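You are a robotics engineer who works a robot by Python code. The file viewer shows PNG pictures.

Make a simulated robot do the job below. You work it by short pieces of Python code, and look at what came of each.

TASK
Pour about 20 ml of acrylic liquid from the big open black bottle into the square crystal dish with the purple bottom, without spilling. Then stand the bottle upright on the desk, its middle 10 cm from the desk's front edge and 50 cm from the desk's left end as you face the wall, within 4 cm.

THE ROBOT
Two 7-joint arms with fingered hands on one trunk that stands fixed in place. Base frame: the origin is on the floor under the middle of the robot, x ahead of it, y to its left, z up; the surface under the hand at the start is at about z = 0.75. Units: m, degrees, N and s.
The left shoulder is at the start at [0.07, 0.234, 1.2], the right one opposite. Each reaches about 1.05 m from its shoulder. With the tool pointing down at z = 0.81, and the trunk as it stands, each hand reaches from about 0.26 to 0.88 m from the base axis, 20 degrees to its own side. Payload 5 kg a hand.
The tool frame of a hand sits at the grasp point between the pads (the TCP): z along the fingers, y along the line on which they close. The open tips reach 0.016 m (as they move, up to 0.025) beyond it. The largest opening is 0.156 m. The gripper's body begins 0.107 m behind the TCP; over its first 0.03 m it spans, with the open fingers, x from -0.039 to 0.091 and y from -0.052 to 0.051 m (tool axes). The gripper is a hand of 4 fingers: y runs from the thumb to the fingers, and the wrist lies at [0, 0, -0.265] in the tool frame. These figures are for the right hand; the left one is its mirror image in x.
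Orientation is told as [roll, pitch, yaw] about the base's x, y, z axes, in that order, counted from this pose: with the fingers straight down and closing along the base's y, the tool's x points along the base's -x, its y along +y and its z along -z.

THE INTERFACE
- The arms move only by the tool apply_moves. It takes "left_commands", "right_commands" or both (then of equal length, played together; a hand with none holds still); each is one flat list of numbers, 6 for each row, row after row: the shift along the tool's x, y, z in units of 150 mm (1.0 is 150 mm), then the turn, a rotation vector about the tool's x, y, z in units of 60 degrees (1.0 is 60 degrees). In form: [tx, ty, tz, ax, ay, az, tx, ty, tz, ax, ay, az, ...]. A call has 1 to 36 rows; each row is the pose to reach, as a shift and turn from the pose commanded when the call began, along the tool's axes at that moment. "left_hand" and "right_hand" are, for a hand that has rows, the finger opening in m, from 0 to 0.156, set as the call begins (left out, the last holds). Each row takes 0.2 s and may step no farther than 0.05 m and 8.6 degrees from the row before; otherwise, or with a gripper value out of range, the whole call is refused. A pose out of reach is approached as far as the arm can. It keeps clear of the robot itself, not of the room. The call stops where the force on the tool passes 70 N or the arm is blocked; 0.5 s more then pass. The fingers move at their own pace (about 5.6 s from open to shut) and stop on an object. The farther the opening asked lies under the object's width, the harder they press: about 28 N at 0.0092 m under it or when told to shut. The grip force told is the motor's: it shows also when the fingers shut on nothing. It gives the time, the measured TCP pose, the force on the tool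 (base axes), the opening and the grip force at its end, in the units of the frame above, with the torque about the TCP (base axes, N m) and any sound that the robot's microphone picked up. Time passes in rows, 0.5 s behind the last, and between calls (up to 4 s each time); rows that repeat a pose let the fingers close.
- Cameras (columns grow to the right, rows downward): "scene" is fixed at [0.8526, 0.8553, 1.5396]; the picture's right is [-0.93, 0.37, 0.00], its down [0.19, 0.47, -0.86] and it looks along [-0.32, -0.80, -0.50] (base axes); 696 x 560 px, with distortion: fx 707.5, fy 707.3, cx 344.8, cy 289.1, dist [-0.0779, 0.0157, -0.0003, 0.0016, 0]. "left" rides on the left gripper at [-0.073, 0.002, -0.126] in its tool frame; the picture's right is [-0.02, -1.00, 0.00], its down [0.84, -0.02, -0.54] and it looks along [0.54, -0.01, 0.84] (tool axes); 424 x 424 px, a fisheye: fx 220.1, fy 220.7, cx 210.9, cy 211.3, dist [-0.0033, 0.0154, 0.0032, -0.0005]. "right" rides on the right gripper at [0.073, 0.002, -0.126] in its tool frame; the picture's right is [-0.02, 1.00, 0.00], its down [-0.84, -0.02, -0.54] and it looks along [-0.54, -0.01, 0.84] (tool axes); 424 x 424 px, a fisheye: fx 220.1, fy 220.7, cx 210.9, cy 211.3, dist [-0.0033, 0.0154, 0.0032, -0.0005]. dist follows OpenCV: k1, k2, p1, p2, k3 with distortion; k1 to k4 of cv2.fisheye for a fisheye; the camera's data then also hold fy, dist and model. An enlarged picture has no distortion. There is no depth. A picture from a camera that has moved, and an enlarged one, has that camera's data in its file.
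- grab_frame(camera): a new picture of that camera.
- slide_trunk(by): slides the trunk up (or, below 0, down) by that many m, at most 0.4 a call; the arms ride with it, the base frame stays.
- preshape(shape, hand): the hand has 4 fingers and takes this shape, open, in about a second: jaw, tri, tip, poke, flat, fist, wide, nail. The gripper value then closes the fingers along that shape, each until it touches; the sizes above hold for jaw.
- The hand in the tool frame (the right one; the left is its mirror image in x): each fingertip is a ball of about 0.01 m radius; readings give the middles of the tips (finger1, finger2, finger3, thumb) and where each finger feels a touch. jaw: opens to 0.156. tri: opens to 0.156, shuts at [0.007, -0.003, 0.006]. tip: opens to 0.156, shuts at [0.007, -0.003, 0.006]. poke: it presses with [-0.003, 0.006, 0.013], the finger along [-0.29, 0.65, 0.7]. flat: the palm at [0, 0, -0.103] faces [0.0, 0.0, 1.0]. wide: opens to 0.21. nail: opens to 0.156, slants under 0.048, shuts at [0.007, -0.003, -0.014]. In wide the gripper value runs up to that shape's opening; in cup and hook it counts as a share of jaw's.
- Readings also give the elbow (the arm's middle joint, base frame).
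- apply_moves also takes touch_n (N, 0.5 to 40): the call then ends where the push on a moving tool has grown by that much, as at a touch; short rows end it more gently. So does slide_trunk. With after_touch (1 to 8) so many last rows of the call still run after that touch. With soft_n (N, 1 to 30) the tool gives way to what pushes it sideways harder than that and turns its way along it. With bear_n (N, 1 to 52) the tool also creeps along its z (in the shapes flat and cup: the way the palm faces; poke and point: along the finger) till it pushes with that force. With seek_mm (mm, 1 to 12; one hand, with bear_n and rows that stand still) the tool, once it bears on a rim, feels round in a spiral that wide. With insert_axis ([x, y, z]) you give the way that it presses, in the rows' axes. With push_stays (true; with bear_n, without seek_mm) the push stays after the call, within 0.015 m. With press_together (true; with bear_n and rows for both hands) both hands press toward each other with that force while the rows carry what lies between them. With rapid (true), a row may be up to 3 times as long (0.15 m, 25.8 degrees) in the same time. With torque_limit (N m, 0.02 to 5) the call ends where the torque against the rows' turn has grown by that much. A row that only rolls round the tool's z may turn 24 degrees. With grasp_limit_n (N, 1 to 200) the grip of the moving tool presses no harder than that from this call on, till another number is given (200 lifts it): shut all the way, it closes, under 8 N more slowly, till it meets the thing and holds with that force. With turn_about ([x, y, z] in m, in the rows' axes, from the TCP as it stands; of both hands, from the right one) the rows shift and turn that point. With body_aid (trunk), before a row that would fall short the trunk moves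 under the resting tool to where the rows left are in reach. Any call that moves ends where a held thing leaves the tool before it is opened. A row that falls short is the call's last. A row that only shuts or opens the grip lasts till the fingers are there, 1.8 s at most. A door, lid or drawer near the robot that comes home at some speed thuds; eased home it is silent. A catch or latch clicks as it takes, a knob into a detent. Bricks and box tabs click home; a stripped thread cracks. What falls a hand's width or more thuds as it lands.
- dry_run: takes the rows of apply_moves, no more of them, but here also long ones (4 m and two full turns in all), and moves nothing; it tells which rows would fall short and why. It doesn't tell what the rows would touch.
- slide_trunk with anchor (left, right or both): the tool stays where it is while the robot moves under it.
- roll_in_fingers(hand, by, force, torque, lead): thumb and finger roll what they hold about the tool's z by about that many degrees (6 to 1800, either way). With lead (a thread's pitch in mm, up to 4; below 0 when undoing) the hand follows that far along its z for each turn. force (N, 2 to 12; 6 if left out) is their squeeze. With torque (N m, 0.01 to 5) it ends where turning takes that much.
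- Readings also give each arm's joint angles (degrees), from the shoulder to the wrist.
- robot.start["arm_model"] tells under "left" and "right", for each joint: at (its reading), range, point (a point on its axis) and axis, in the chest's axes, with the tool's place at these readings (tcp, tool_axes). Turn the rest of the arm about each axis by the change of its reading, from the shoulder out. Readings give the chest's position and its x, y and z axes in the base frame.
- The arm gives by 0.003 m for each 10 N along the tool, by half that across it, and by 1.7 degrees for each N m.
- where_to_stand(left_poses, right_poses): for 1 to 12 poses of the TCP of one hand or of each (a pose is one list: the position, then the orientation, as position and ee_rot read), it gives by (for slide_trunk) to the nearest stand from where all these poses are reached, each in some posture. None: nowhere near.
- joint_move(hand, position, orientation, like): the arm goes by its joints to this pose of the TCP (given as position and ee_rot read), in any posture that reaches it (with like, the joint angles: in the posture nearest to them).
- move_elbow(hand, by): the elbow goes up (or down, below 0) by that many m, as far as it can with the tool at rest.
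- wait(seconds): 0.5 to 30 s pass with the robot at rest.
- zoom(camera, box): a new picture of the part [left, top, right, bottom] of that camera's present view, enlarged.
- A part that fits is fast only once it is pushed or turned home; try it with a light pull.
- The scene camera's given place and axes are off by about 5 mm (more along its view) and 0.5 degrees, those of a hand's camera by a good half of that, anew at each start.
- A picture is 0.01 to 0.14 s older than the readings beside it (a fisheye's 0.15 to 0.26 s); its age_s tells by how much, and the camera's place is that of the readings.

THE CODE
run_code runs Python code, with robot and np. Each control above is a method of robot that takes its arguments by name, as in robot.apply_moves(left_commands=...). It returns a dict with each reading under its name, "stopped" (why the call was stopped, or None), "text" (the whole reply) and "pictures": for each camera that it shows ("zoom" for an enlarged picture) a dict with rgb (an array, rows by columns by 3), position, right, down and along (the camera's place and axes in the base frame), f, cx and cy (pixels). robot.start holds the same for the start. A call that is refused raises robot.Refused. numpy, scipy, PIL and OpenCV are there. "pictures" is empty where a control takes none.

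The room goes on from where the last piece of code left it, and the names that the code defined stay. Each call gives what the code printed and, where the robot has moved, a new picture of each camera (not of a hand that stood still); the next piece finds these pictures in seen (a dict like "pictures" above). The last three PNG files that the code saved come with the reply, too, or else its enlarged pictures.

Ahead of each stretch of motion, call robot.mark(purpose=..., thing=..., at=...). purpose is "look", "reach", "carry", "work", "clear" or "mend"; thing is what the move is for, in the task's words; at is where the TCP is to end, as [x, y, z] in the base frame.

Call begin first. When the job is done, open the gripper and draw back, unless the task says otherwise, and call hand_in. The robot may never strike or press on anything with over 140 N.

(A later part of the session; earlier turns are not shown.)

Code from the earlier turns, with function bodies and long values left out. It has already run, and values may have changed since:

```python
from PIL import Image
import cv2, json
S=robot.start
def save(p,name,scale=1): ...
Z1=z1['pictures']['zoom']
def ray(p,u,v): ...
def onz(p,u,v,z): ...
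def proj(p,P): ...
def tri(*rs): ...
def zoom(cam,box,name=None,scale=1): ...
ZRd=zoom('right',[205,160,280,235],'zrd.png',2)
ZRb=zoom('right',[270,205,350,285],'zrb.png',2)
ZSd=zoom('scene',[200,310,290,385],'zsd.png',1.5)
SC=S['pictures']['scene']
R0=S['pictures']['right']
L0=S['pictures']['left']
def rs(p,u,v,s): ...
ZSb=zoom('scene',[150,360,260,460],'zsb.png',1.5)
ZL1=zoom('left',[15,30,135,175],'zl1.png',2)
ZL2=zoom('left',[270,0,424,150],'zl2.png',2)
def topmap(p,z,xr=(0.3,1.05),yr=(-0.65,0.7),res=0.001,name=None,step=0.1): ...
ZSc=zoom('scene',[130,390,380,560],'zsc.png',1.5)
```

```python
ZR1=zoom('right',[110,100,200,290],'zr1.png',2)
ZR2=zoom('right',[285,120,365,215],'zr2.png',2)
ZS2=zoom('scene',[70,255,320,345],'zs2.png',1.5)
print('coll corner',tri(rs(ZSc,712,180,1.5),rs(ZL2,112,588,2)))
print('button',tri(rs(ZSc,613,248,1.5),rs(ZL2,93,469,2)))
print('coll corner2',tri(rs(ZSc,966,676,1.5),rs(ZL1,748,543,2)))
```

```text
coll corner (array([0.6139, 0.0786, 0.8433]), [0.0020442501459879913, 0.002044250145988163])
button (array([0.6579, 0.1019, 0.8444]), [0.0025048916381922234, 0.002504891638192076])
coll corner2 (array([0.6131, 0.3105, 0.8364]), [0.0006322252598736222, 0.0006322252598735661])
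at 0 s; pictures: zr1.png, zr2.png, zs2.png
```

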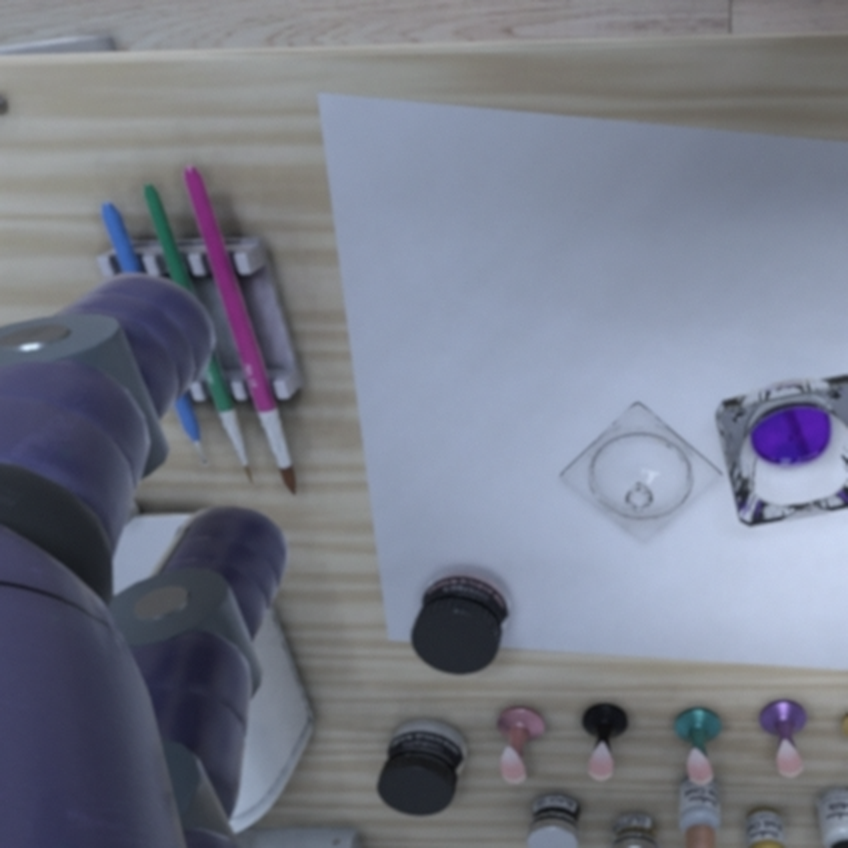

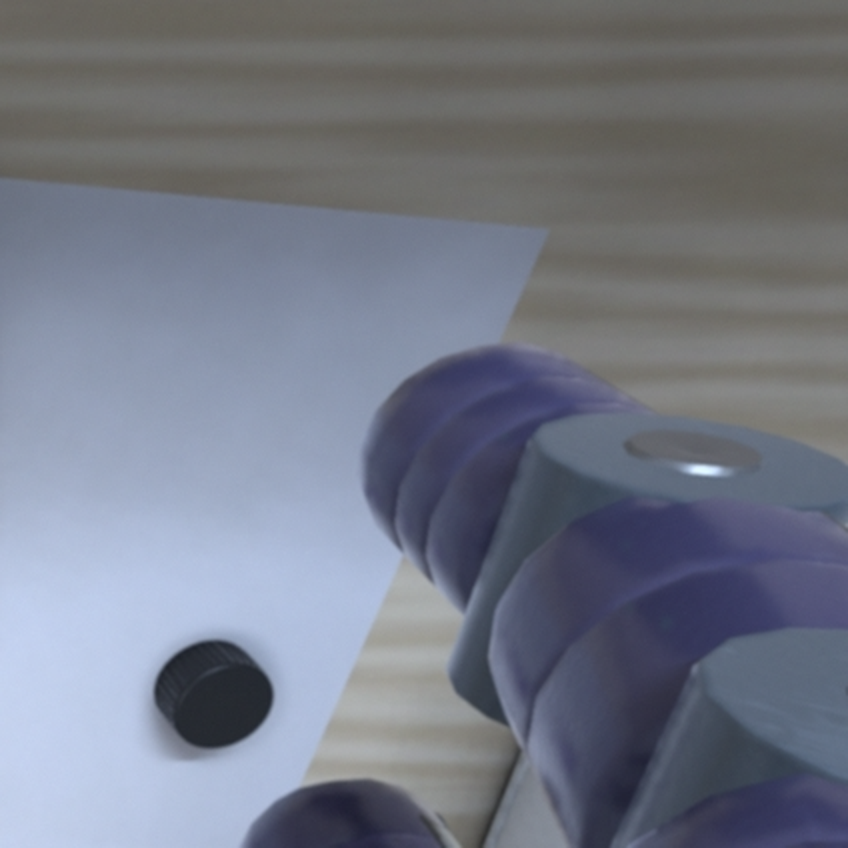

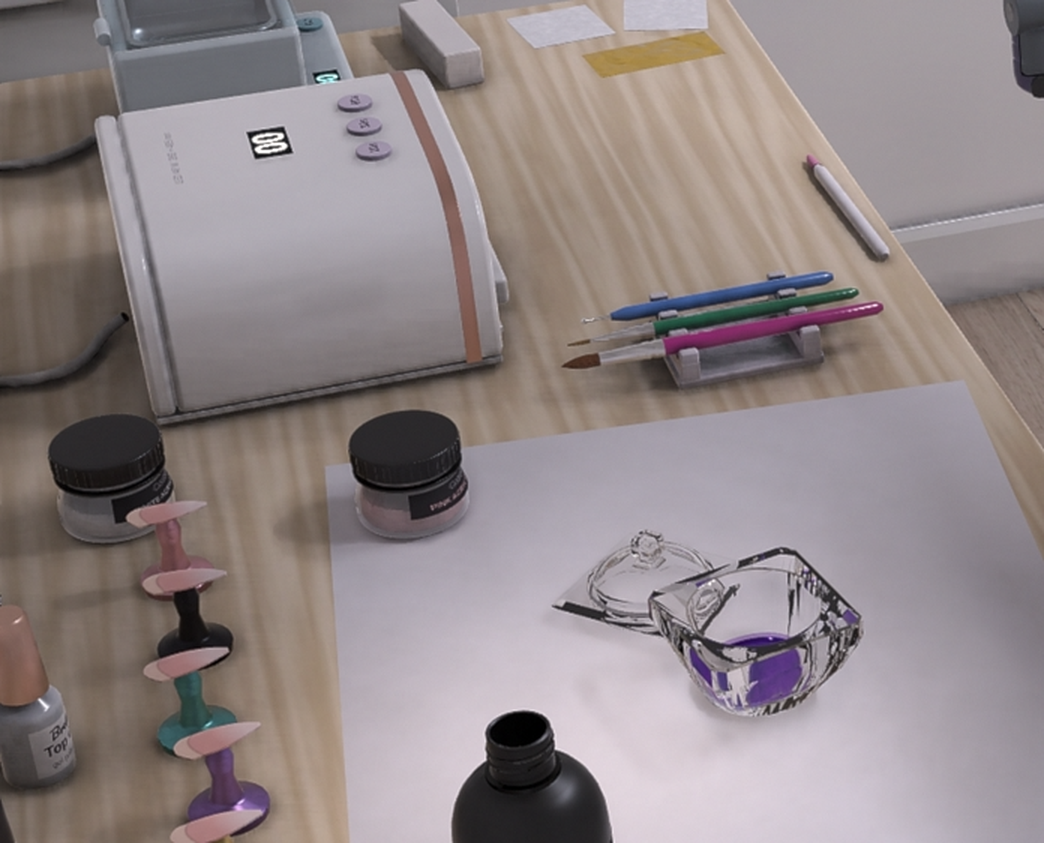

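```python
from scipy.spatial.transform import Rotation as Rot, Slerp
from scipy.optimize import least_squares
CORR={'s':np.zeros(6),'r':np.zeros(6),'l':np.zeros(6)}
def cor(p,c,C=None):
    x=(C or CORR)[c]; q=dict(p)
    A=np.stack([p['right'],p['down'],p['along']],1)
    q['position']=np.array(p['position'])+A@x[:3]
    B=A@Rot.from_rotvec(x[3:]).as_matrix()
    q['right'],q['down'],q['along']=B.T
    return q
OBS={
'pA':[(ZS2,'s',963,380,1.5),(ZR1,'r',318,93,2)],
'pB':[(ZS2,'s',326,466,1.5),(ZR1,'r',388,640,2)],
'pC':[(ZSc,'s',957,198,1.5),(ZR2,'r',550,229,2),(ZL2,'l',80,787,2)],
'pD':[(ZL2,'l',348,45,2),(Z1,'s',104,524,1)][:1],
'cap':[(ZSc,'s',597,154,1.5),(ZR2,'r',223,706,2),(ZL2,'l',231,583,2)],
'brtip':[(ZS2,'s',562,366,1.5),(ZR1,'r',295,494,2)],
'brend':[(ZS2,'s',883,306,1.5),(ZR1,'r',190,166,2),(ZL2,'l',655,836,2)],
'grend':[(ZS2,'s',859,292,1.5),(ZR1,'r',149,185,2),(ZL2,'l',687,828,2)],
'jar1':[(ZS2,'s',404,433,1.5),(ZR1,'r',456,636,2)],
'jar2':[(ZS2,'s',106,440,1.5),(ZR1,'r',416,785,2)],
'knob':[(ZSd,'s',288,215,1.5),(ZR1,'r',639,497,2)],
'd1':[(ZSd,'s',668,236,1.5),(ZRd,'r',190,322,2)],
'd2':[(ZSd,'s',862,425,1.5),(ZRd,'r',568,243,2)],
'd3':[(ZSd,'s',488,560,1.5),(ZRd,'r',609,561,2)],
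'd4':[(ZSd,'s',300,362,1.5),(ZRd,'r',258,627,2)],
'dc':[(ZSd,'s',577,393,1.5),(ZRd,'r',407,443,2)],
'mouth':[(ZSb,'s',427,126,1.5),(ZRb,'r',490,631,2)],
'cc':[(ZSc,'s',712,180,1.5),(ZL2,'l',112,588,2)],
'btn':[(ZSc,'s',613,248,1.5),(ZL2,'l',93,469,2)],
'cc2':[(ZSc,'s',966,676,1.5),(ZL1,'l',748,543,2)],
}
OBS={k:v for k,v in OBS.items() if len(v)>1}
def bundle(OBS,flat=('pA','pB','pC')):
    names=list(OBS)
    P0=np.array([tri(*[rs(p,u,v,s) for p,c,u,v,s in OBS[n]])[0] for n in names])
    def res(x):
        C={'s':x[:6],'r':x[6:12],'l':x[12:18]}; P=x[19:].reshape(-1,3); r=[]
        for n,Q in zip(names,P):
            for p,c,u,v,s in OBS[n]:
                o,d=rs(cor(p,c,C),u,v,s); r+=list(np.cross(Q-o,d)/0.0006)
            if n in flat: r.append((Q[2]-x[18])/0.0003)
        r+=list(x[:3]/np.array([.004,.004,.007]))+list(x[3:6]/np.radians(.4))
        for i in (6,12): r+=list(x[i:i+3]/0.0025)+list(x[i+3:i+6]/np.radians(.25))
        return np.array(r)
    o=least_squares(res,np.r_[np.zeros(18),0.753,P0.ravel()],loss='soft_l1')
    x=o.x
    C={'s':x[:6],'r':x[6:12],'l':x[12:18]}
    P=dict(zip(names,x[19:].reshape(-1,3)))
    for c in C: print(c,C[c][:3]*1000,np.degrees(C[c][3:]))
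    print('desk',x[18])
    for n in names: print(n,P[n],np.round([1000*np.linalg.norm(np.cross(P[n]-rs(cor(p,c,C),u,v,s)[0],rs(cor(p,c,C),u,v,s)[1])) for p,c,u,v,s in OBS[n]],1))
    return C,P
CORR,PT=bundle(OBS)
```

```text
s [-3.8756  0.7616  4.5984] [-0.1883  0.2253 -0.4229]
r [-0.295  -1.4139  0.8832] [-0.2025 -0.1137 -0.2356]
l [-1.0172  1.4724 -1.6979] [-0.019   0.2847  0.0075]
desk 0.7521836747383062
pA [ 0.4469 -0.4182  0.7522] [0.3 0.3]
pB [ 0.7742 -0.4546  0.7522] [1.6 1.2]
pC [0.4952 0.0279 0.7522] [0.3 0.2 0.5]
cap [ 0.6279 -0.0311  0.7686] [0.2 0.1 0.2]
brtip [ 0.6477 -0.4756  0.7714] [0.3 0.3]
brend [ 0.4727 -0.4759  0.7719] [0.3 0.1 0.2]
grend [ 0.4801 -0.4973  0.7714] [0.3 0.4 0.1]
jar1 [ 0.7384 -0.3951  0.7939] [2.2 1.9]
jar2 [ 0.8735 -0.4453  0.7924] [0.7 0.7]
knob [ 0.6471 -0.2809  0.7826] [0.1 0.1]
d1 [ 0.5918 -0.2369  0.7926] [0.1 0.1]
d2 [ 0.5775 -0.1707  0.7936] [0.2 0.2]
d3 [ 0.6438 -0.1566  0.7938] [0.2 0.2]
d4 [ 0.6584 -0.2231  0.7924] [0.3 0.3]
dc [ 0.618  -0.1967  0.793 ] [0.4 0.4]
mouth [ 0.7485 -0.0221  0.8852] [0.4 0.4]
cc [0.6133 0.0762 0.8371] [0.1 0.1]
btn [0.6578 0.1009 0.8398] [0.2 0.2]
cc2 [0.6124 0.3117 0.8343] [0. 0.]
at 0 s; pictures: none, as the robot has not moved
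```

```python
def circ(c,r,n=120,ax=None):
    t=np.linspace(0,2*np.pi,n)
    if ax is None: e1,e2=np.array([1.,0,0]),np.array([0,1.,0])
    else:
        ax=np.array(ax)/np.linalg.norm(ax); e1=np.cross(ax,[0.3,0.5,0.81]); e1/=np.linalg.norm(e1); e2=np.cross(ax,e1)
    return np.array(c)+r*(np.outer(np.cos(t),e1)+np.outer(np.sin(t),e2))
def over(p,c,curves,name,scale=2,cols=None):
    im=np.array(Image.fromarray(np.asarray(p['rgb']).astype(np.uint8)).resize((int(p['rgb'].shape[1]*scale),int(p['rgb'].shape[0]*scale)),Image.LANCZOS))
    q=cor(p,c)
    for i,C in enumerate(curves):
        uv=(proj(q,C)+.5)*scale-.5
        col=(cols or [(0,255,0),(255,0,0),(255,255,0),(0,255,255)])[i%len(cols or [0]*4)]
        for u,v in uv:
            if abs(u)<1e4 and abs(v)<1e4: cv2.circle(im,(int(round(u)),int(round(v))),1,col,-1)
    if name: Image.fromarray(im).save(name)
    return im
def fitcirc(obs,x0):
    def res(x):
        r=[]
        for p,c,s,pts in obs:
            for u,v in pts:
                o,d=rs(cor(p,c),u,v,s); Q=o+d*(x[2]-o[2])/d[2]; r.append(np.hypot(*(Q[:2]-x[:2]))-x[3])
        return np.array(r)*1000
    o=least_squares(res,x0); return o.x,o.fun
rim=fitcirc([(ZSd,'s',1.5,[(395,400),(450,323),(600,288),(700,308),(760,390),(700,465),(570,500),(450,480)]),(ZRd,'r',2,[(246,455),(290,355),(400,305),(500,325),(568,430),(530,530),(420,577),(310,563)])],[0.618,-0.197,0.793,0.028])
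print(rim)
pb=fitcirc([(ZSd,'s',1.5,[(495,487),(540,471),(600,463),(640,464),(675,472)]),(ZRd,'r',2,[(272,385),(290,437),(330,464),(380,471),(440,457),(485,420),(502,370),(499,330)])],[0.618,-0.197,0.76,0.022])
print(pb)
pb2=fitcirc([(ZSd,'s',1.5,[(510,492),(550,480),(600,474),(640,475),(665,479)]),(ZRd,'r',2,[(276,385),(294,432),(332,457),(380,465),(438,451),(481,415),(497,370),(494,330)])],[0.618,-0.197,0.76,0.022])
print(pb2)
B0=np.array([0.7485,-0.0221,0.7522])
# bottle silhouette -> radius and height
for u,v in [(361,130),(493,120),(360,215),(512,195),(330,208),(305,250),(293,300),(296,370),(320,550),(339,680),(540,178),(580,215),(602,265),(613,330),(630,490),(646,620)]:
    o,d=rs(cor(ZSb,'s'),u,v,1.5); t=np.dot(B0[:2]-o[:2],d[:2])/np.dot(d[:2],d[:2]); Q=o+t*d
    print((u,v),'r %.4f h %.4f'%(np.hypot(*(Q[:2]-B0[:2])),Q[2]-B0[2]))
prof=[(0,0.0255),(0.003,0.027),(0.045,0.027),(0.088,0.027),(0.098,0.0255),(0.106,0.022),(0.112,0.0165),(0.116,0.011),(0.133,0.011)]
cv=[circ(B0+[0,0,h],r,80) for h,r in prof]+[circ(B0+[0,0,0.133],0.009,60)]
over(ZSb,'s',cv,'o1.png',1.5);over(ZRb,'r',cv,'o2.png');over(ZL2,'l',cv+[circ(rim[0][:3],rim[0][3]),circ(pb[0][:3],pb[0][3])],'o3.png');
```

```text
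(array([ 0.6184, -0.1966,  0.7936,  0.0299]), array([-0.5221,  0.4149,  0.1944,  0.2213, -0.0341,  0.1434,  0.2547,
        0.4199, -0.1222, -0.0585, -0.1816, -0.4038, -0.1935,  0.5904,
       -1.0393,  0.3162]))
(array([ 0.6184, -0.197 ,  0.763 ,  0.023 ]), array([ 0.0586, -0.4561, -0.4564,  0.2119,  0.6369, -0.4895,  0.5169,
        0.3414, -0.1863,  0.0242,  0.1816, -0.365 , -0.0183]))
(array([ 0.6185, -0.1969,  0.7614,  0.0222]), array([-0.1547, -0.5675, -0.4757,  0.2499,  0.8598, -0.3837,  0.4712,
        0.2256,  0.0172,  0.1261,  0.1754, -0.342 , -0.2015]))
(361, 130) r 0.0114 h 0.1340
(493, 120) r 0.0120 h 0.1320
(360, 215) r 0.0135 h 0.1151
(512, 195) r 0.0138 h 0.1145
(330, 208) r 0.0186 h 0.1178
(305, 250) r 0.0240 h 0.1094
(293, 300) r 0.0274 h 0.0986
(296, 370) r 0.0286 h 0.0825
(320, 550) r 0.0290 h 0.0391
(339, 680) r 0.0289 h 0.0066
(540, 178) r 0.0191 h 0.1175
(580, 215) r 0.0256 h 0.1080
(602, 265) r 0.0285 h 0.0959
(613, 330) r 0.0292 h 0.0803
(630, 490) r 0.0292 h 0.0415
(646, 620) r 0.0295 h 0.0088
at 0 s; pictures: o1.png, o2.png, o3.png
```

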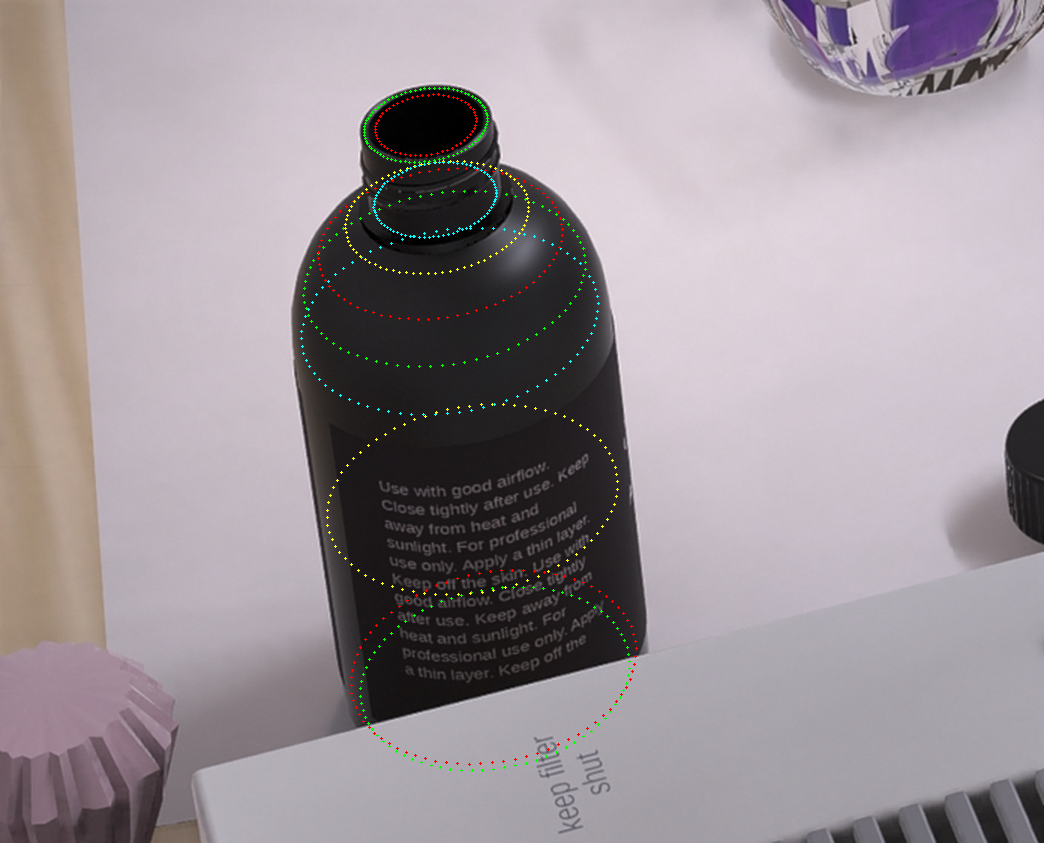

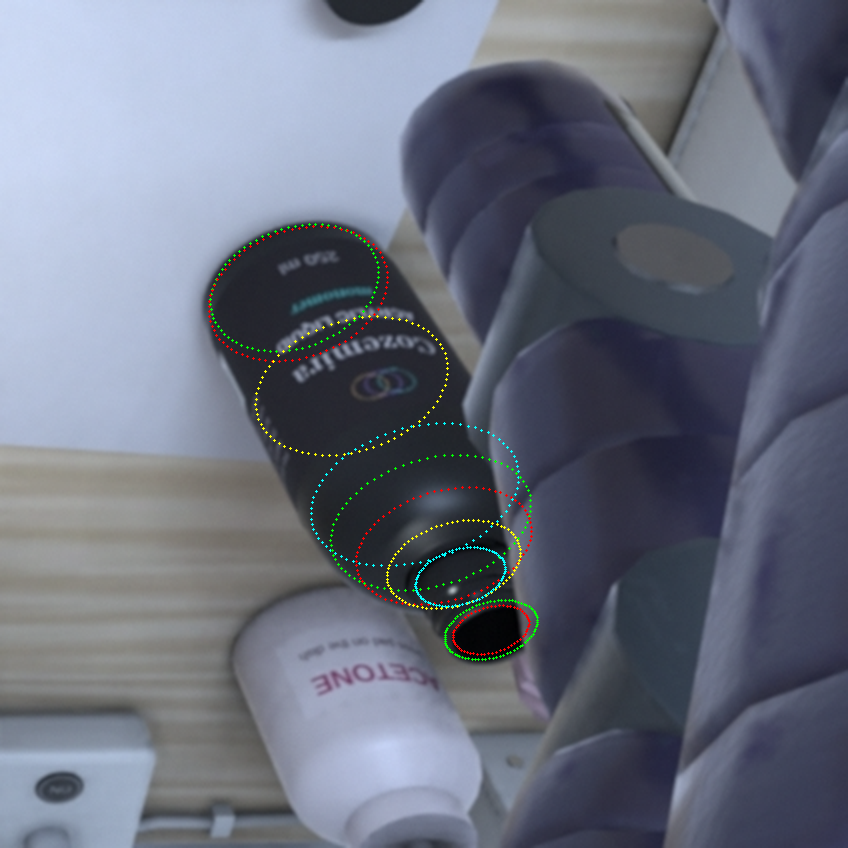

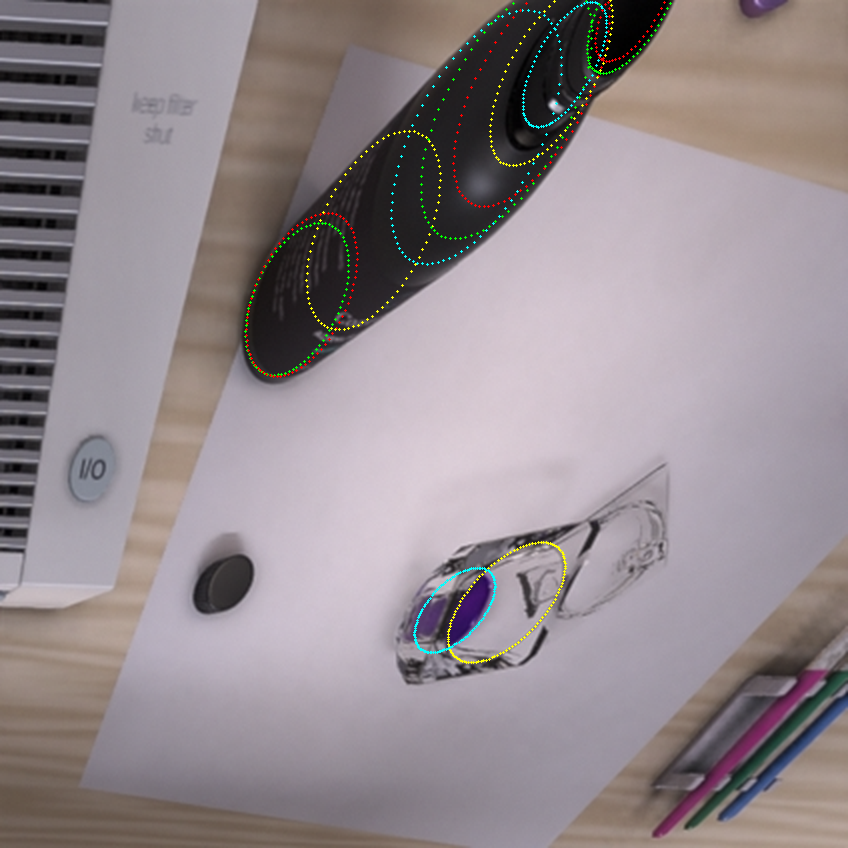

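```python
RD=np.diag([-1.,1,-1])
def R_of(e): return Rot.from_euler('xyz',e,degrees=True).as_matrix()@RD
def e_of(R): return Rot.from_matrix(R@RD).as_euler('xyz',degrees=True)
def Rg(psi,p): return R_of([0,-(90-p),psi])
def rows_from(P0,R0_,poses):
    out=[]
    for P,R in poses:
        out+=list(R0_.T@(np.array(P)-P0)/0.15)+list(np.degrees(Rot.from_matrix(R0_.T@R).as_rotvec())/60)
    return [float(v) for v in out]
CP=np.array([0.4937,0.2069,1.0385]); CR=R_of([0.03,0,0.09])
DESK=0.7522; DC=np.array([0.6184,-0.1968,0.7936]); HB=0.133; HG=0.054; PIT=20; PSI=-8
RG=Rg(PSI,PIT); PG=B0+[0,0,HG]+0.007*RG[:,2]
PPRE=PG-0.085*RG[:,2]
# bottle in the tool frame
b_t=RG.T@(B0-PG); a_t=RG.T@np.array([0,0,1.])
def hd(a): return np.array([np.cos(np.radians(a)),np.sin(np.radians(a)),0])
def pour_pose(th,lip,psi=-14,dang=-74):
    d=hd(dang); u=np.cross([0,0,1],d); Rt=Rot.from_rotvec(np.radians(th)*u).as_matrix()
    Rup=Rg(psi,PIT)
    a=Rup@a_t; fix=np.cross(a,[0,0,1]); Rup=Rot.from_rotvec(fix).as_matrix()@Rup
    lip_t=b_t+HB*a_t+Rup.T@d*0.0105
    R=Rt@Rup
    return np.array(lip)-R@lip_t,R
LIP=DC-0.010*hd(-74)+[0,0,0.025]
seq=[(PPRE,RG),(PG,RG),(PG+[0,0,0.04],RG),pour_pose(0,LIP+[0,0.07,0.11]),pour_pose(30,LIP+[0,0.02,0.08]),pour_pose(60,LIP+[0,0,0.02]),pour_pose(80,LIP),pour_pose(100,LIP),pour_pose(60,LIP+[0,0,0.02]),pour_pose(0,LIP+[0,0.07,0.11])]
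RP=Rg(-25,PIT); PP=np.array([0.531,0.09,DESK])-RP@b_t
seq+=[(PP+[0,0,0.04],RP),(PP,RP),(PP-0.08*RP[:,2],RP),(PP-0.08*RP[:,2]+[0,0,0.1],RP)]
for P,R in seq: print(P,e_of(R),'wrist',P-0.265*R[:,2],'cam',P+R@[-0.085,0,-0.126])
print(robot.dry_run(left_commands=rows_from(CP,CR,seq)))
```

```text
[ 0.6759 -0.0119  0.8329] [  0. -70.  -8.] wrist [0.4293 0.0228 0.9235] cam [0.5875 0.0005 0.9558]
[ 0.755  -0.023   0.8038] [  0. -70.  -8.] wrist [0.5084 0.0116 0.8944] cam [ 0.6666 -0.0106  0.9268]
[ 0.755  -0.023   0.8438] [  0. -70.  -8.] wrist [0.5084 0.0116 0.9344] cam [ 0.6666 -0.0106  0.9668]
[ 0.6191 -0.1087  0.8472] [ -0. -70. -14.] wrist [ 0.3775 -0.0484  0.9378] cam [ 0.5325 -0.0871  0.9702]
[ 0.6082 -0.1205  0.8317] [ 39.1897 -46.7435 -48.3903] wrist [ 0.3836 -0.1198  0.9725] cam [ 0.5401 -0.1637  0.9605]
[ 0.6007 -0.1144  0.8041] [ 52.3841 -18.7686 -55.77  ] wrist [ 0.3979 -0.1894  0.9573] cam [ 0.5495 -0.2166  0.9043]
[ 0.5987 -0.1074  0.8116] [ 58.5263   0.3    -56.7704] wrist [ 0.41   -0.2318  0.9499] cam [ 0.5556 -0.2376  0.8769]
[ 0.5994 -0.1098  0.8398] [ 64.6908  19.3652 -55.7019] wrist [ 0.4226 -0.2758  0.9467] cam [ 0.5605 -0.255   0.8625]
[ 0.6007 -0.1144  0.8041] [ 52.3841 -18.7686 -55.77  ] wrist [ 0.3979 -0.1894  0.9573] cam [ 0.5495 -0.2166  0.9043]
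[ 0.6191 -0.1087  0.8472] [ -0. -70. -14.] wrist [ 0.3775 -0.0484  0.9378] cam [ 0.5325 -0.0871  0.9702]
[0.537  0.0872 0.8438] [ -0. -70. -25.] wrist [0.3113 0.1925 0.9344] cam [0.456  0.125  0.9668]
[0.537  0.0872 0.8038] [ -0. -70. -25.] wrist [0.3113 0.1925 0.8944] cam [0.456  0.125  0.9268]
[0.4688 0.119  0.8312] [ -0. -70. -25.] wrist [0.2431 0.2242 0.9218] cam [0.3879 0.1567 0.9541]
[0.4688 0.119  0.9312] [ -0. -70. -25.] wrist [0.2431 0.2242 1.0218] cam [0.3879 0.1567 1.0541]
{'stopped': None, 'text': 'left hand would fall short: row 5, 6, 7, 8, 9, 10, 11, 12, 13, 14 (row 5: the arm would meet the other arm; short by 0.006 m and 7.0 degrees; the last pose is in reach with the trunk moved by 0.05 m; with body_aid the robot looks for a place from which the rows are in reach)\nleft fingertips at the last pose, as now bent (base frame): [[0.517, 0.193, 0.95], [0.504, 0.199, 0.909], [0.429, 0.04, 0.909], [0.443, 0.034, 0.95]]', 'left hand would fall short': 'row 5, 6, 7, 8, 9, 10, 11, 12, 13, 14 (row 5: the arm would meet the other arm; short by 0.006 m and 7.0 degrees; the last pose is in reach with the trunk moved by 0.05 m; with body_aid the robot looks for a place from which the rows are in reach)', 'left fingertips at the last pose, as now bent (base frame)': [[0.517, 0.193, 0.95], [0.504, 0.199, 0.909], [0.429, 0.04, 0.909], [0.443, 0.034, 0.95]], 'pictures': {}}
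at 0 s; pictures: scene
```

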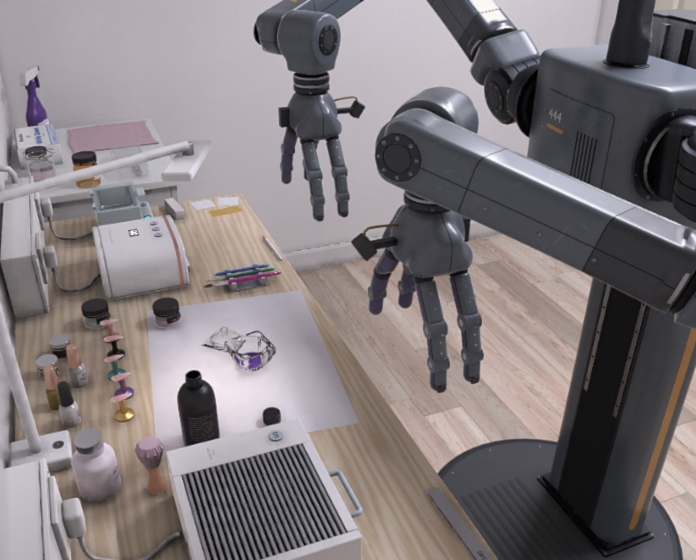

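```python
HG=0.057
PG=B0+[0,0,HG]+0.007*RG[:,2]; PPRE=PG-0.085*RG[:,2]
b_t=RG.T@(B0-PG); a_t=RG.T@np.array([0,0,1.])
PROF=[(0,0.027),(0.003,0.029),(0.02,0.029),(0.04,0.029),(0.06,0.029),(0.075,0.029),(0.088,0.029),(0.096,0.0277),(0.102,0.0252),(0.107,0.0218),(0.111,0.0175),(0.114,0.0137),(0.118,0.0118),(0.126,0.0122),(0.133,0.0117)]
def hand_spheres(op=0.058):
    s=[]; h=op/2+0.01
    for x in (-.022,.022):
        for sg in (-1,1):
            pts=np.array([[x,sg*.04,-.105],[x,sg*(h+.016),-.05],[x,sg*(h+.006),-.018],[x,sg*h,.006]])
            for a,b in zip(pts[:-1],pts[1:]):
                for t in np.linspace(0,1,4): s.append((*(a+t*(b-a)),0.012))
            s.append((x,sg*.034,-.122,0.024))
    s+=[(0,0,-.14,.042),(0,0,-.18,.035),(0,0,-.21,.04),(0,0,-.265,.068),(-.078,0,-.133,.02),(-.05,0,-.135,.01)]
    return np.array(s)
def bottle_pts(P,R,n=40):
    a=R@a_t; b=P+R@b_t
    return np.vstack([circ(b+h*a,r,n,a) for h,r in PROF])
def render(p,c,P,R,scale=1):
    im=over(p,c,[bottle_pts(P,R,100)],None,scale); q=cor(p,c); ov=im.copy()
    for x,y,z,r in hand_spheres():
        W=P+R@[x,y,z]; u,v=proj(q,W)[0]*scale; dd=np.linalg.norm(W-q['position'])
        cv2.circle(ov,(int(u),int(v)),int(r/dd*q['f']*scale),(255,0,0),-1)
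    return (0.6*im+0.4*ov).astype(np.uint8)
def lipz(th): return np.interp(th,[0,30,50,60,70,80,90,100],[0.93,0.895,0.862,0.847,0.833,0.821,0.817,0.815])
ZRw=zoom('right',[185,140,300,255])
ims=[]
for psi,dang in [(-45,-105),(-60,-120),(-60,-130),(-75,-135),(-85,-145)]:
    L=lambda th: np.r_[(DC-0.010*hd(dang))[:2],lipz(th)]
    seq=[(PPRE,RG),(PG,RG),(PG+[0,0,0.05],RG)]+[pour_pose(t,L(t),psi,dang) for t in (30,60,80,100,60,30)]+[(PP+[0,0,0.04],RP),(PP,RP),(PP-0.08*RP[:,2],RP)]
    P,R=pour_pose(80,L(80),psi,dang)
    print(psi,dang,P,'wrist',P-0.265*R[:,2],robot.dry_run(left_commands=rows_from(CP,CR,seq))['text'].split('\n')[0])
    a=render(ZRw,'r',P,R); b=cv2.resize(render(Z1,'s',P,R),(424,342))
    ims.append(np.vstack([a,b]))
Image.fromarray(np.hstack(ims)).save('cand.png')
```

```text
-45 -105 [ 0.6468 -0.1128  0.8145] wrist [ 0.421  -0.1223  0.9528] left hand would fall short: row 5, 6, 7, 8, 10, 11, 12 (row 5: the arm would meet the other arm; short by 0.003 m and 3.0 degrees; another posture of the arm reaches the last pose; with body_aid the robot looks for a place from which the rows are in reach)
-60 -120 [ 0.6676 -0.123   0.8145] wrist [ 0.447  -0.0738  0.9528] left hand would fall short: row 4, 7 (row 4: joint 3, 5 at its end (1 is at the shoulder); short by 0.114 m and 44.0 degrees; another posture of the arm reaches the last pose; with body_aid the robot looks for a place from which the rows are in reach)
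-60 -130 [ 0.6801 -0.1329  0.8155] wrist [ 0.453  -0.0395  0.9151] left hand would fall short: row 4, 5, 6, 8, 9, 10, 11, 12 (row 4: joint 3, 5 at its end (1 is at the shoulder); short by 0.124 m and 48.0 degrees; another posture of the arm reaches the last pose; with body_aid the robot looks for a place from which the rows are in reach)
-75 -135 [ 0.685  -0.1383  0.8145] wrist [ 0.4847 -0.0336  0.9528] left hand would fall short: row 4, 5 (row 4: joint 3, 5 at its end (1 is at the shoulder); short by 0.142 m and 66.0 degrees; another posture of the arm reaches the last pose; with body_aid the robot looks for a place from which the rows are in reach)
-85 -145 [ 0.6941 -0.1507  0.8145] wrist [ 0.515  -0.0129  0.9528] left hand would fall short: row 4, 5, 6, 7, 8 (row 4: joint 3, 5 at its end (1 is at the shoulder); short by 0.149 m and 75.0 degrees; another posture of the arm reaches the last pose; with body_aid the robot looks for a place from which the rows are in reach)
at 0 s; pictures: scene
```

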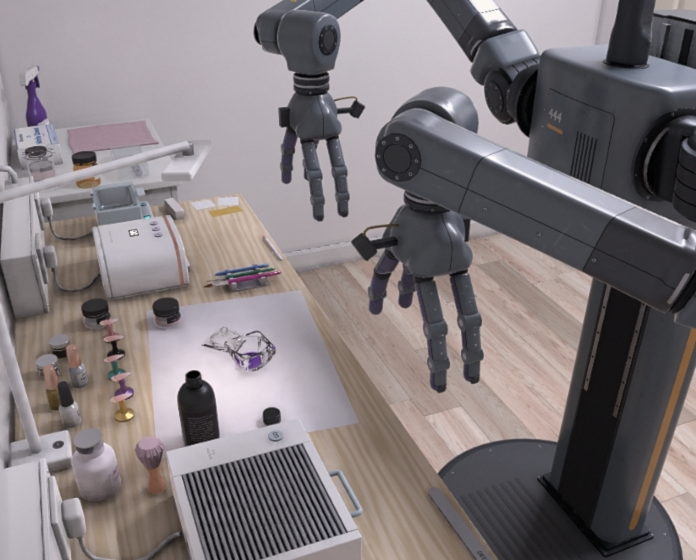

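View /workdir/runs/start0/cand.png

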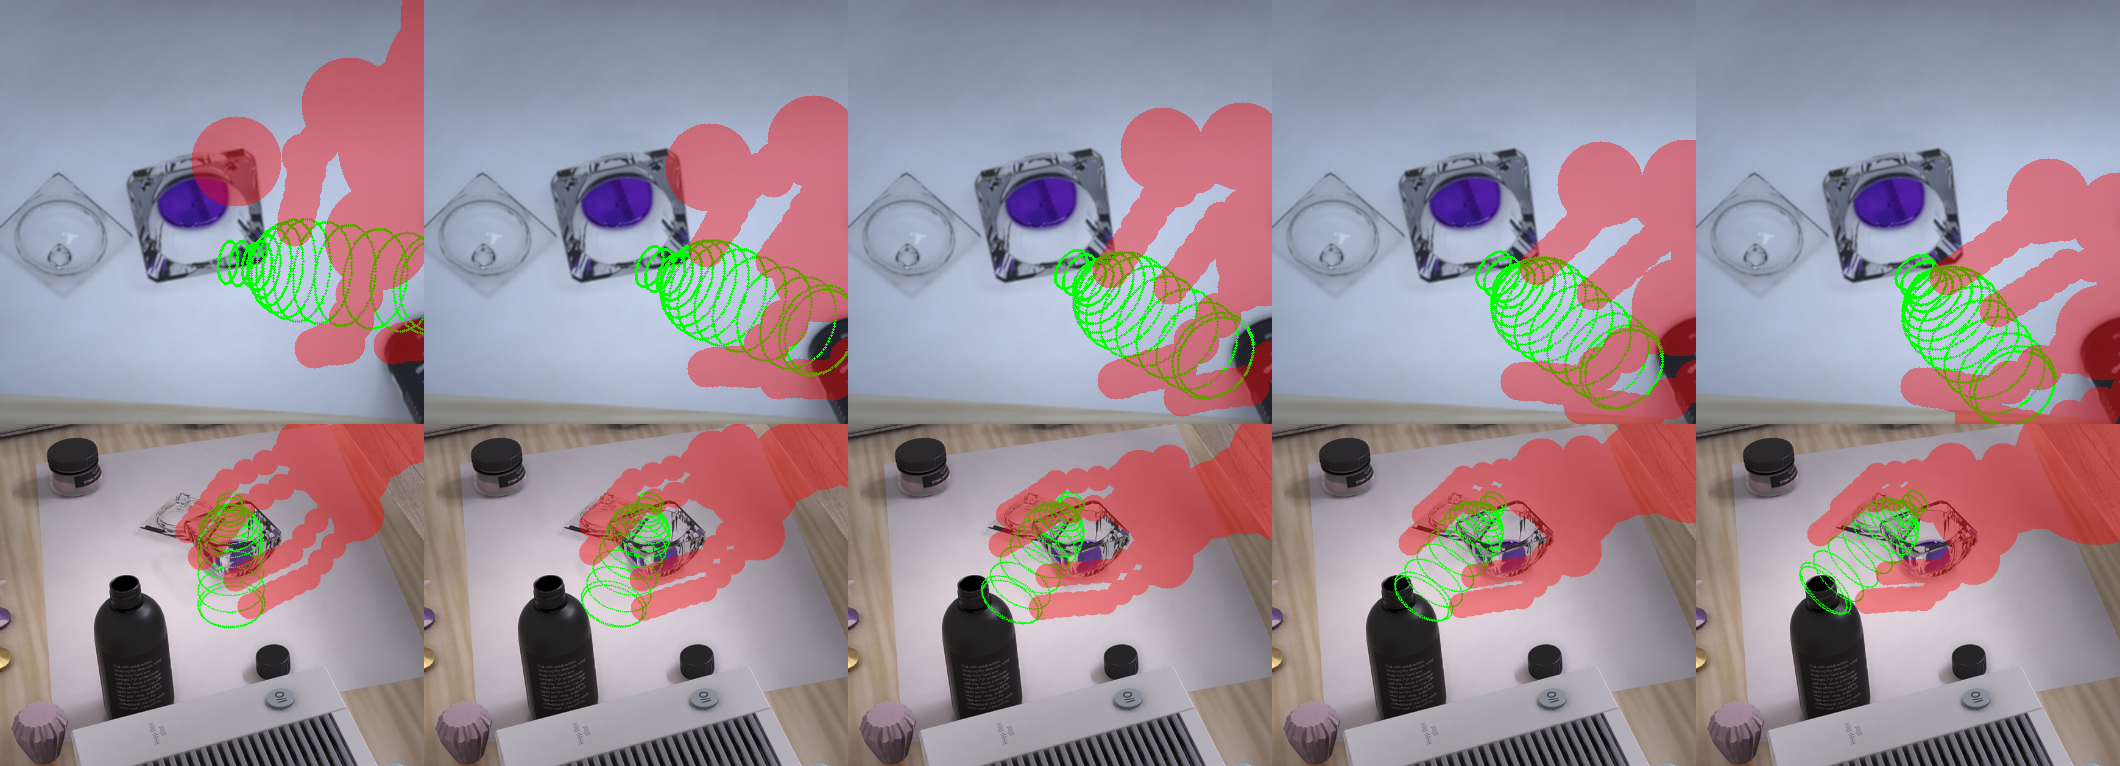

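```python
AM=S['arm_model']; CH=np.array([0,0,1.2])
def fk(q,side='left',full=False):
    m=AM[side]; R=np.eye(3); t=np.zeros(3); pts=[];axs=[]
    for i in range(7):
        p=np.array(m['point'][i]); a=np.array(m['axis'][i]); a=a/np.linalg.norm(a)
        pts.append(R@p+t+CH); axs.append(R@a)
        Ri=Rot.from_rotvec(a*np.radians(q[i]-m['at'][i])).as_matrix()
        t=R@(p-Ri@p)+t; R=R@Ri
    P=R@np.array(m['tcp'])+t+CH; RR=R@np.array(m['tool_axes']).T
    return (P,RR,np.array(pts),np.array(axs)) if full else (P,RR)
def ik(P,R,q0,side='left',ez=None,it=60):
    q=np.array(q0,float)
    for _ in range(it):
        p,r,pts,axs=fk(q,side,True)
        e=np.r_[P-p,0.3*Rot.from_matrix(R@r.T).as_rotvec()]
        J=np.vstack([np.cross(axs,p-pts).T,0.3*axs.T])
        if ez is not None:
            e=np.r_[e,0.3*(ez-pts[3][2])]; je=np.cross(axs,pts[3]-pts)[:,2]; je[3:]=0; J=np.vstack([J,0.3*je])
        if np.linalg.norm(e)<1e-5: break
        dq=J.T@np.linalg.solve(J@J.T+1e-5*np.eye(len(e)),e)
        dq*=min(1,0.25/np.abs(dq).max()); q+=np.degrees(dq)
    return q,np.linalg.norm(e),pts[3]
def interp(seq,n):
    out=[]
    for (P0,R0_),(P1,R1) in zip(seq[:-1],seq[1:]):
        rv=Rot.from_matrix(R1@R0_.T).as_rotvec()
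        for t in np.linspace(0,1,n+1)[1:]: out.append((P0+t*(P1-P0),Rot.from_rotvec(t*rv).as_matrix()@R0_))
    return out
np.set_printoptions(precision=3,suppress=True,linewidth=160)
psi,dang=-62,-125
L=lambda th: np.r_[(DC-0.010*hd(dang))[:2],lipz(th)]
seq=[(CP,CR),(PPRE,RG),(PG,RG),(PG+[0,0,0.05],RG)]+[pour_pose(t,L(t),psi,dang) for t in (30,60,80,100,60,30)]+[(PP+[0,0,0.04],RP),(PP,RP),(PP-0.08*RP[:,2],RP)]
for ez in (None,1.25,1.15,1.05,0.97):
    q=np.array(AM['left']['at']); print('elbow z',ez)
    for i,(P,R) in enumerate(interp(seq,10)):
        q,e,el=ik(P,R,q,ez=ez)
        if i%10==9: print(i//10+1,np.round(q),'%.4f'%e,el)
```

```text
elbow z None
1 [  62.   37.  -91.  113. -189.   68.    0.] 0.0000 [0.335 0.42  1.06 ]
2 [  63.   30.  -90.   96. -188.   59.    1.] 0.0000 [0.354 0.382 1.053]
3 [  66.   32.  -88.  101. -183.   61.   -3.] 0.0000 [0.358 0.393 1.074]
4 [  91.   26. -114.  100. -160.   24.  -43.] 0.0000 [0.398 0.363 1.191]
5 [  97.   16. -122.  100. -161.   44.  -55.] 0.0000 [0.415 0.303 1.225]
6 [  99.    7. -126.   98. -160.   58.  -64.] 0.0000 [0.42  0.25  1.237]
7 [ 101.   -2. -129.   97. -158.   71.  -73.] 0.0000 [0.417 0.194 1.249]
8 [  97.   16. -121.  100. -161.   44.  -55.] 0.0000 [0.415 0.304 1.225]
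9 [  91.   26. -114.  100. -160.   24.  -43.] 0.0000 [0.398 0.363 1.191]
10 [  57.   72.  -95.  140. -201.   45.    1.] 0.0000 [0.184 0.558 1.123]
11 [  53.   69.  -96.  136. -208.   46.    5.] 0.0000 [0.192 0.55  1.104]
12 [  50.   82.  -99.  147. -215.   46.    7.] 0.0000 [0.13  0.577 1.144]
elbow z 1.25
1 [ 102.   15. -132.  110. -170.   72.   37.] 0.0000 [0.412 0.303 1.25 ]
2 [ 102.    4. -139.   93. -167.   61.   44.] 0.0000 [0.419 0.237 1.25 ]
3 [ 102.   15. -129.   98. -167.   61.   32.] 0.0000 [0.413 0.299 1.25 ]
4 [ 102.   19. -126.  102. -172.   25.  -18.] 0.0000 [0.408 0.321 1.25 ]
5 [ 101.   12. -126.  100. -161.   43.  -48.] 0.0000 [0.416 0.282 1.25 ]
6 [ 101.    5. -128.   98. -159.   57.  -61.] 0.0000 [0.419 0.237 1.25 ]
7 [ 102.   -2. -129.   96. -158.   71.  -73.] 0.0000 [0.417 0.193 1.25 ]
8 [ 101.   12. -126.  100. -161.   43.  -48.] 0.0000 [0.416 0.282 1.25 ]
9 [ 102.   19. -126.  102. -172.   25.  -18.] 0.0000 [0.408 0.321 1.25 ]
10 [ 108.   49. -147.  140. -203.   62.   31.] 0.0000 [0.311 0.486 1.25 ]
11 [ 106.   37. -152.  135. -205.   69.   41.] 0.0000 [0.357 0.432 1.25 ]
12 [ 110.   51. -160.  147. -214.   69.   34.] 0.0000 [0.296 0.5   1.25 ]
elbow z 1.15
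1 [  83.   31. -112.  112. -181.   71.   17.] 0.0000 [0.384 0.386 1.15 ]
2 [  84.   23. -115.   95. -179.   62.   20.] 0.0000 [0.402 0.342 1.15 ]
3 [  83.   28. -107.  100. -177.   62.   11.] 0.0000 [0.391 0.371 1.15 ]
4 [  83.   30. -105.   99. -153.   24.  -58.] 0.0000 [0.386 0.382 1.15 ]
5 [  83.   24. -107.  100. -162.   46.  -73.] 0.0000 [0.399 0.35  1.15 ]
6 [  83.   18. -109.  100. -168.   61.  -81.] 0.0000 [0.41  0.314 1.15 ]
7 [  84.   12. -111.   99. -173.   75.  -93.] 0.0000 [0.416 0.277 1.15 ]
8 [  83.   24. -107.  100. -162.   46.  -73.] 0.0000 [0.399 0.35  1.15 ]
9 [  83.   30. -105.   99. -153.   24.  -58.] 0.0000 [0.386 0.382 1.15 ]
10 [  76.   70. -114.  140. -202.   49.    8.] 0.0000 [0.213 0.552 1.15 ]
11 [  80.   63. -124.  136. -209.   53.   16.] 0.0000 [0.248 0.534 1.15 ]
12 [  62.   81. -110.  147. -216.   47.    9.] 0.0000 [0.139 0.576 1.15 ]
elbow z 1.05
1 [  60.   38.  -88.  113. -190.   68.   -2.] 0.0000 [0.328 0.422 1.05 ]
2 [  62.   30.  -89.   97. -189.   59.    0.] 0.0000 [0.353 0.382 1.05 ]
3 [  61.   33.  -82.  101. -185.   60.   -8.] 0.0000 [0.345 0.395 1.05 ]
4 [  60.   34.  -82.   97. -142.   29.  -90.] 0.0000 [0.342 0.401 1.05 ]
5 [  62.   29.  -84.  101. -164.   49.  -94.] 0.0000 [0.356 0.376 1.05 ]
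6 [  63.   24.  -89.  101. -176.   61. -100.] 0.0000 [0.368 0.349 1.05 ]
7 [  64.   19.  -92.  101. -186.   74. -110.] 0.0000 [0.378 0.318 1.05 ]
8 [  62.   29.  -84.  101. -164.   49.  -94.] 0.0000 [0.356 0.376 1.05 ]
9 [  60.   34.  -82.   97. -142.   29.  -90.] 0.0000 [0.342 0.401 1.05 ]
10 [   3.   68.  -40.  139. -194.   36.  -20.] 0.0000 [0.104 0.551 1.05 ]
11 [  13.   68.  -55.  135. -204.   37.  -11.] 0.0000 [0.124 0.548 1.05 ]
12 [ -42.   61.   -4.  145. -198.   26.  -29.] 0.0000 [-0.02  0.54  1.05]
elbow z 0.97
1 [  38.   36.  -66.  114. -196.   63.  -17.] 0.0000 [0.264 0.418 0.97 ]
2 [  42.   29.  -66.   98. -195.   54.  -17.] 0.0000 [0.295 0.378 0.97 ]
3 [  41.   30.  -61.  102. -190.   57.  -24.] 0.0000 [0.292 0.383 0.97 ]
4 [  41.   30.  -61.   97. -140.   35. -111.] 0.0000 [0.291 0.384 0.97 ]
5 [  43.   27.  -65.  101. -167.   50. -112.] 0.0000 [0.302 0.367 0.97 ]
6 [  45.   24.  -70.  102. -182.   60. -116.] 0.0000 [0.312 0.347 0.97 ]
7 [  46.   20.  -75.  103. -195.   70. -125.] 0.0000 [0.322 0.324 0.97 ]
8 [  43.   27.  -65.  101. -167.   50. -112.] 0.0000 [0.302 0.367 0.97 ]
9 [  41.   30.  -61.   97. -140.   35. -111.] 0.0000 [0.291 0.384 0.97 ]
10 [ -22.   49.  -13.  135. -175.   28.  -57.] 0.0000 [0.009 0.494 0.97 ]
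11 [ -20.   50.  -18.  132. -184.   25.  -48.] 0.0000 [0.017 0.496 0.97 ]
12 [ -49.   27.    2.  135. -132.   15. -120.] 0.0000 [-0.142  0.397  0.97 ]
at 0 s; pictures: none, as the robot has not moved
```

```python
RNG=np.array(AM['left']['range'])
def marg(q): return np.minimum(q-RNG[:,0],RNG[:,1]-q)
def follow(poses,q0,side='left'):
    q=np.array(q0,float); out=[]
    for P,R in poses:
        q,e,el=ik(P,R,q,side)
        for _ in range(3):
            p,r,pts,axs=fk(q,side,True); J=np.vstack([np.cross(axs,p-pts).T,0.3*axs.T]); n=np.linalg.svd(J)[2][-1]
            cost=lambda q: np.sum(np.exp(-marg(q)/10))
            s=min([-3,-1,0,1,3],key=lambda s:cost(q+s*n))
            if s==0: break
            q,e,el=ik(P,R,q+s*n,side)
        out.append((q.copy(),e,el))
    return out
def setgrasp(psi,pit,hg=0.057,deep=0.007):
    global RG,PG,PPRE,b_t,a_t,PIT,PSI,HG
    PIT,PSI,HG=pit,psi,hg
    RG=Rg(psi,pit); PG=B0+[0,0,hg]+deep*RG[:,2]; PPRE=PG-0.085*RG[:,2]
    b_t=RG.T@(B0-PG); a_t=RG.T@np.array([0,0,1.])
for pit,ps in [(25,-12),(30,-15),(35,-15),(35,-25),(40,-20),(40,-30),(45,-30)]:
    setgrasp(ps,pit)
    psi,dang=-55,-130
    L=lambda th: np.r_[(DC-0.010*hd(dang))[:2],lipz(th)]
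    RP=Rg(-60,PIT); PP=np.array([0.531,0.09,DESK])-RP@b_t
    seq=[(CP,CR),(PPRE,RG),(PG,RG),(PG+[0,0,0.05],RG)]+[pour_pose(t,L(t),psi,dang) for t in (30,60,80,100,60,30)]+[(PP+[0,0,0.04],RP),(PP,RP),(PP-0.08*RP[:,2],RP)]
    o=follow(interp(seq,8),AM['left']['at'])
    print(pit,ps,'margins',[int(marg(x[0]).min()) for x in o[7::8]],'q6',[int(x[0][5]) for x in o[7::8]],'wrist80',seq[6][0]-0.265*seq[6][1][:,2])
    hs=hand_spheres(0.085); dm=9
    for P,R in interp(seq[1:3],5):
        W=P+hs[:,:3]@R.T; dd=np.linalg.norm(np.maximum(0,np.maximum(np.array([0.613,0.076,0.75])-W,W-np.array([0.82,0.312,0.838]))),axis=1)-hs[:,3]; dm=min(dm,dd.min())
    print('   collector gap %.3f'%dm, robot.dry_run(left_commands=rows_from(CP,CR,seq[1:]))['text'].split('\n')[0][:200])
```

```text
25 -12 margins [-6, -1, 2, -4, -3, 0, 0, -2, -1, -2, 11, -23] q6 [62, 52, 52, 36, 54, 65, 77, 54, 36, -14, -12, -16] wrist80 [ 0.439 -0.059  0.897]
   collector gap -0.004 left hand would fall short: row 4, 5, 9, 10, 12 (row 4: joint 3, 5 at its end (1 is at the shoulder); short by 0.093 m and 32.0 degrees; another posture of the arm reaches the last pose; with body_aid
30 -15 margins [0, 1, 6, 6, 3, 3, 2, 3, 6, 8, 20, 17] q6 [55, 46, 47, 41, 56, 69, 81, 56, 40, 13, 29, 52] wrist80 [ 0.434 -0.081  0.897]
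   collector gap -0.004 left hand would fall short: row 10, 12 (row 10: joint 3, 5 at its end (1 is at the shoulder); short by 0.005 m and 0.0 degrees; another posture of the arm reaches the last pose; with body_aid the robo
35 -15 margins [9, 9, 15, 14, 9, 6, 3, 9, 14, 25, 30, 22] q6 [53, 44, 46, 43, 60, 73, 85, 60, 43, 17, 30, 49] wrist80 [ 0.43  -0.104  0.898]
   collector gap -0.001 left hand would fall short: row 10, 12 (row 10: joint 3 at its end (1 is at the shoulder); short by 0.032 m and 3.0 degrees; another posture of the arm reaches the last pose; with body_aid the robot l
35 -25 margins [12, 11, 17, 14, 8, 6, 3, 9, 14, 25, 30, 22] q6 [43, 38, 39, 43, 60, 73, 85, 60, 43, 17, 30, 48] wrist80 [ 0.43  -0.104  0.898]
   collector gap -0.008 left hand would fall short: row 10, 12 (row 10: joint 3 at its end (1 is at the shoulder); short by 0.033 m and 3.0 degrees; another posture of the arm reaches the last pose; with body_aid the robot l
40 -20 margins [20, 19, 25, 21, 13, 8, 4, 13, 21, 25, 29, 21] q6 [47, 40, 42, 46, 64, 77, 89, 64, 46, 25, 29, 43] wrist80 [ 0.429 -0.126  0.897]
   collector gap -0.002 every row is in reach
40 -30 margins [28, 27, 33, 21, 13, 9, 4, 13, 21, 25, 29, 21] q6 [40, 33, 36, 46, 64, 77, 89, 64, 46, 25, 29, 43] wrist80 [ 0.429 -0.126  0.897]
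   collector gap -0.008 every row is in reach
45 -30 margins [37, 36, 41, 27, 16, 10, 4, 16, 27, 25, 28, 20] q6 [42, 36, 40, 51, 68, 81, 93, 68, 51, 33, 31, 37] wrist80 [ 0.429 -0.148  0.896]
   collector gap -0.002 left hand would fall short: row 5, 6, 7, 8 (row 5: the arm would meet the other arm; short by 0.007 m and 7.0 degrees; another posture of the arm reaches the last pose; with body_aid the robot looks f
at 0 s; pictures: scene
```

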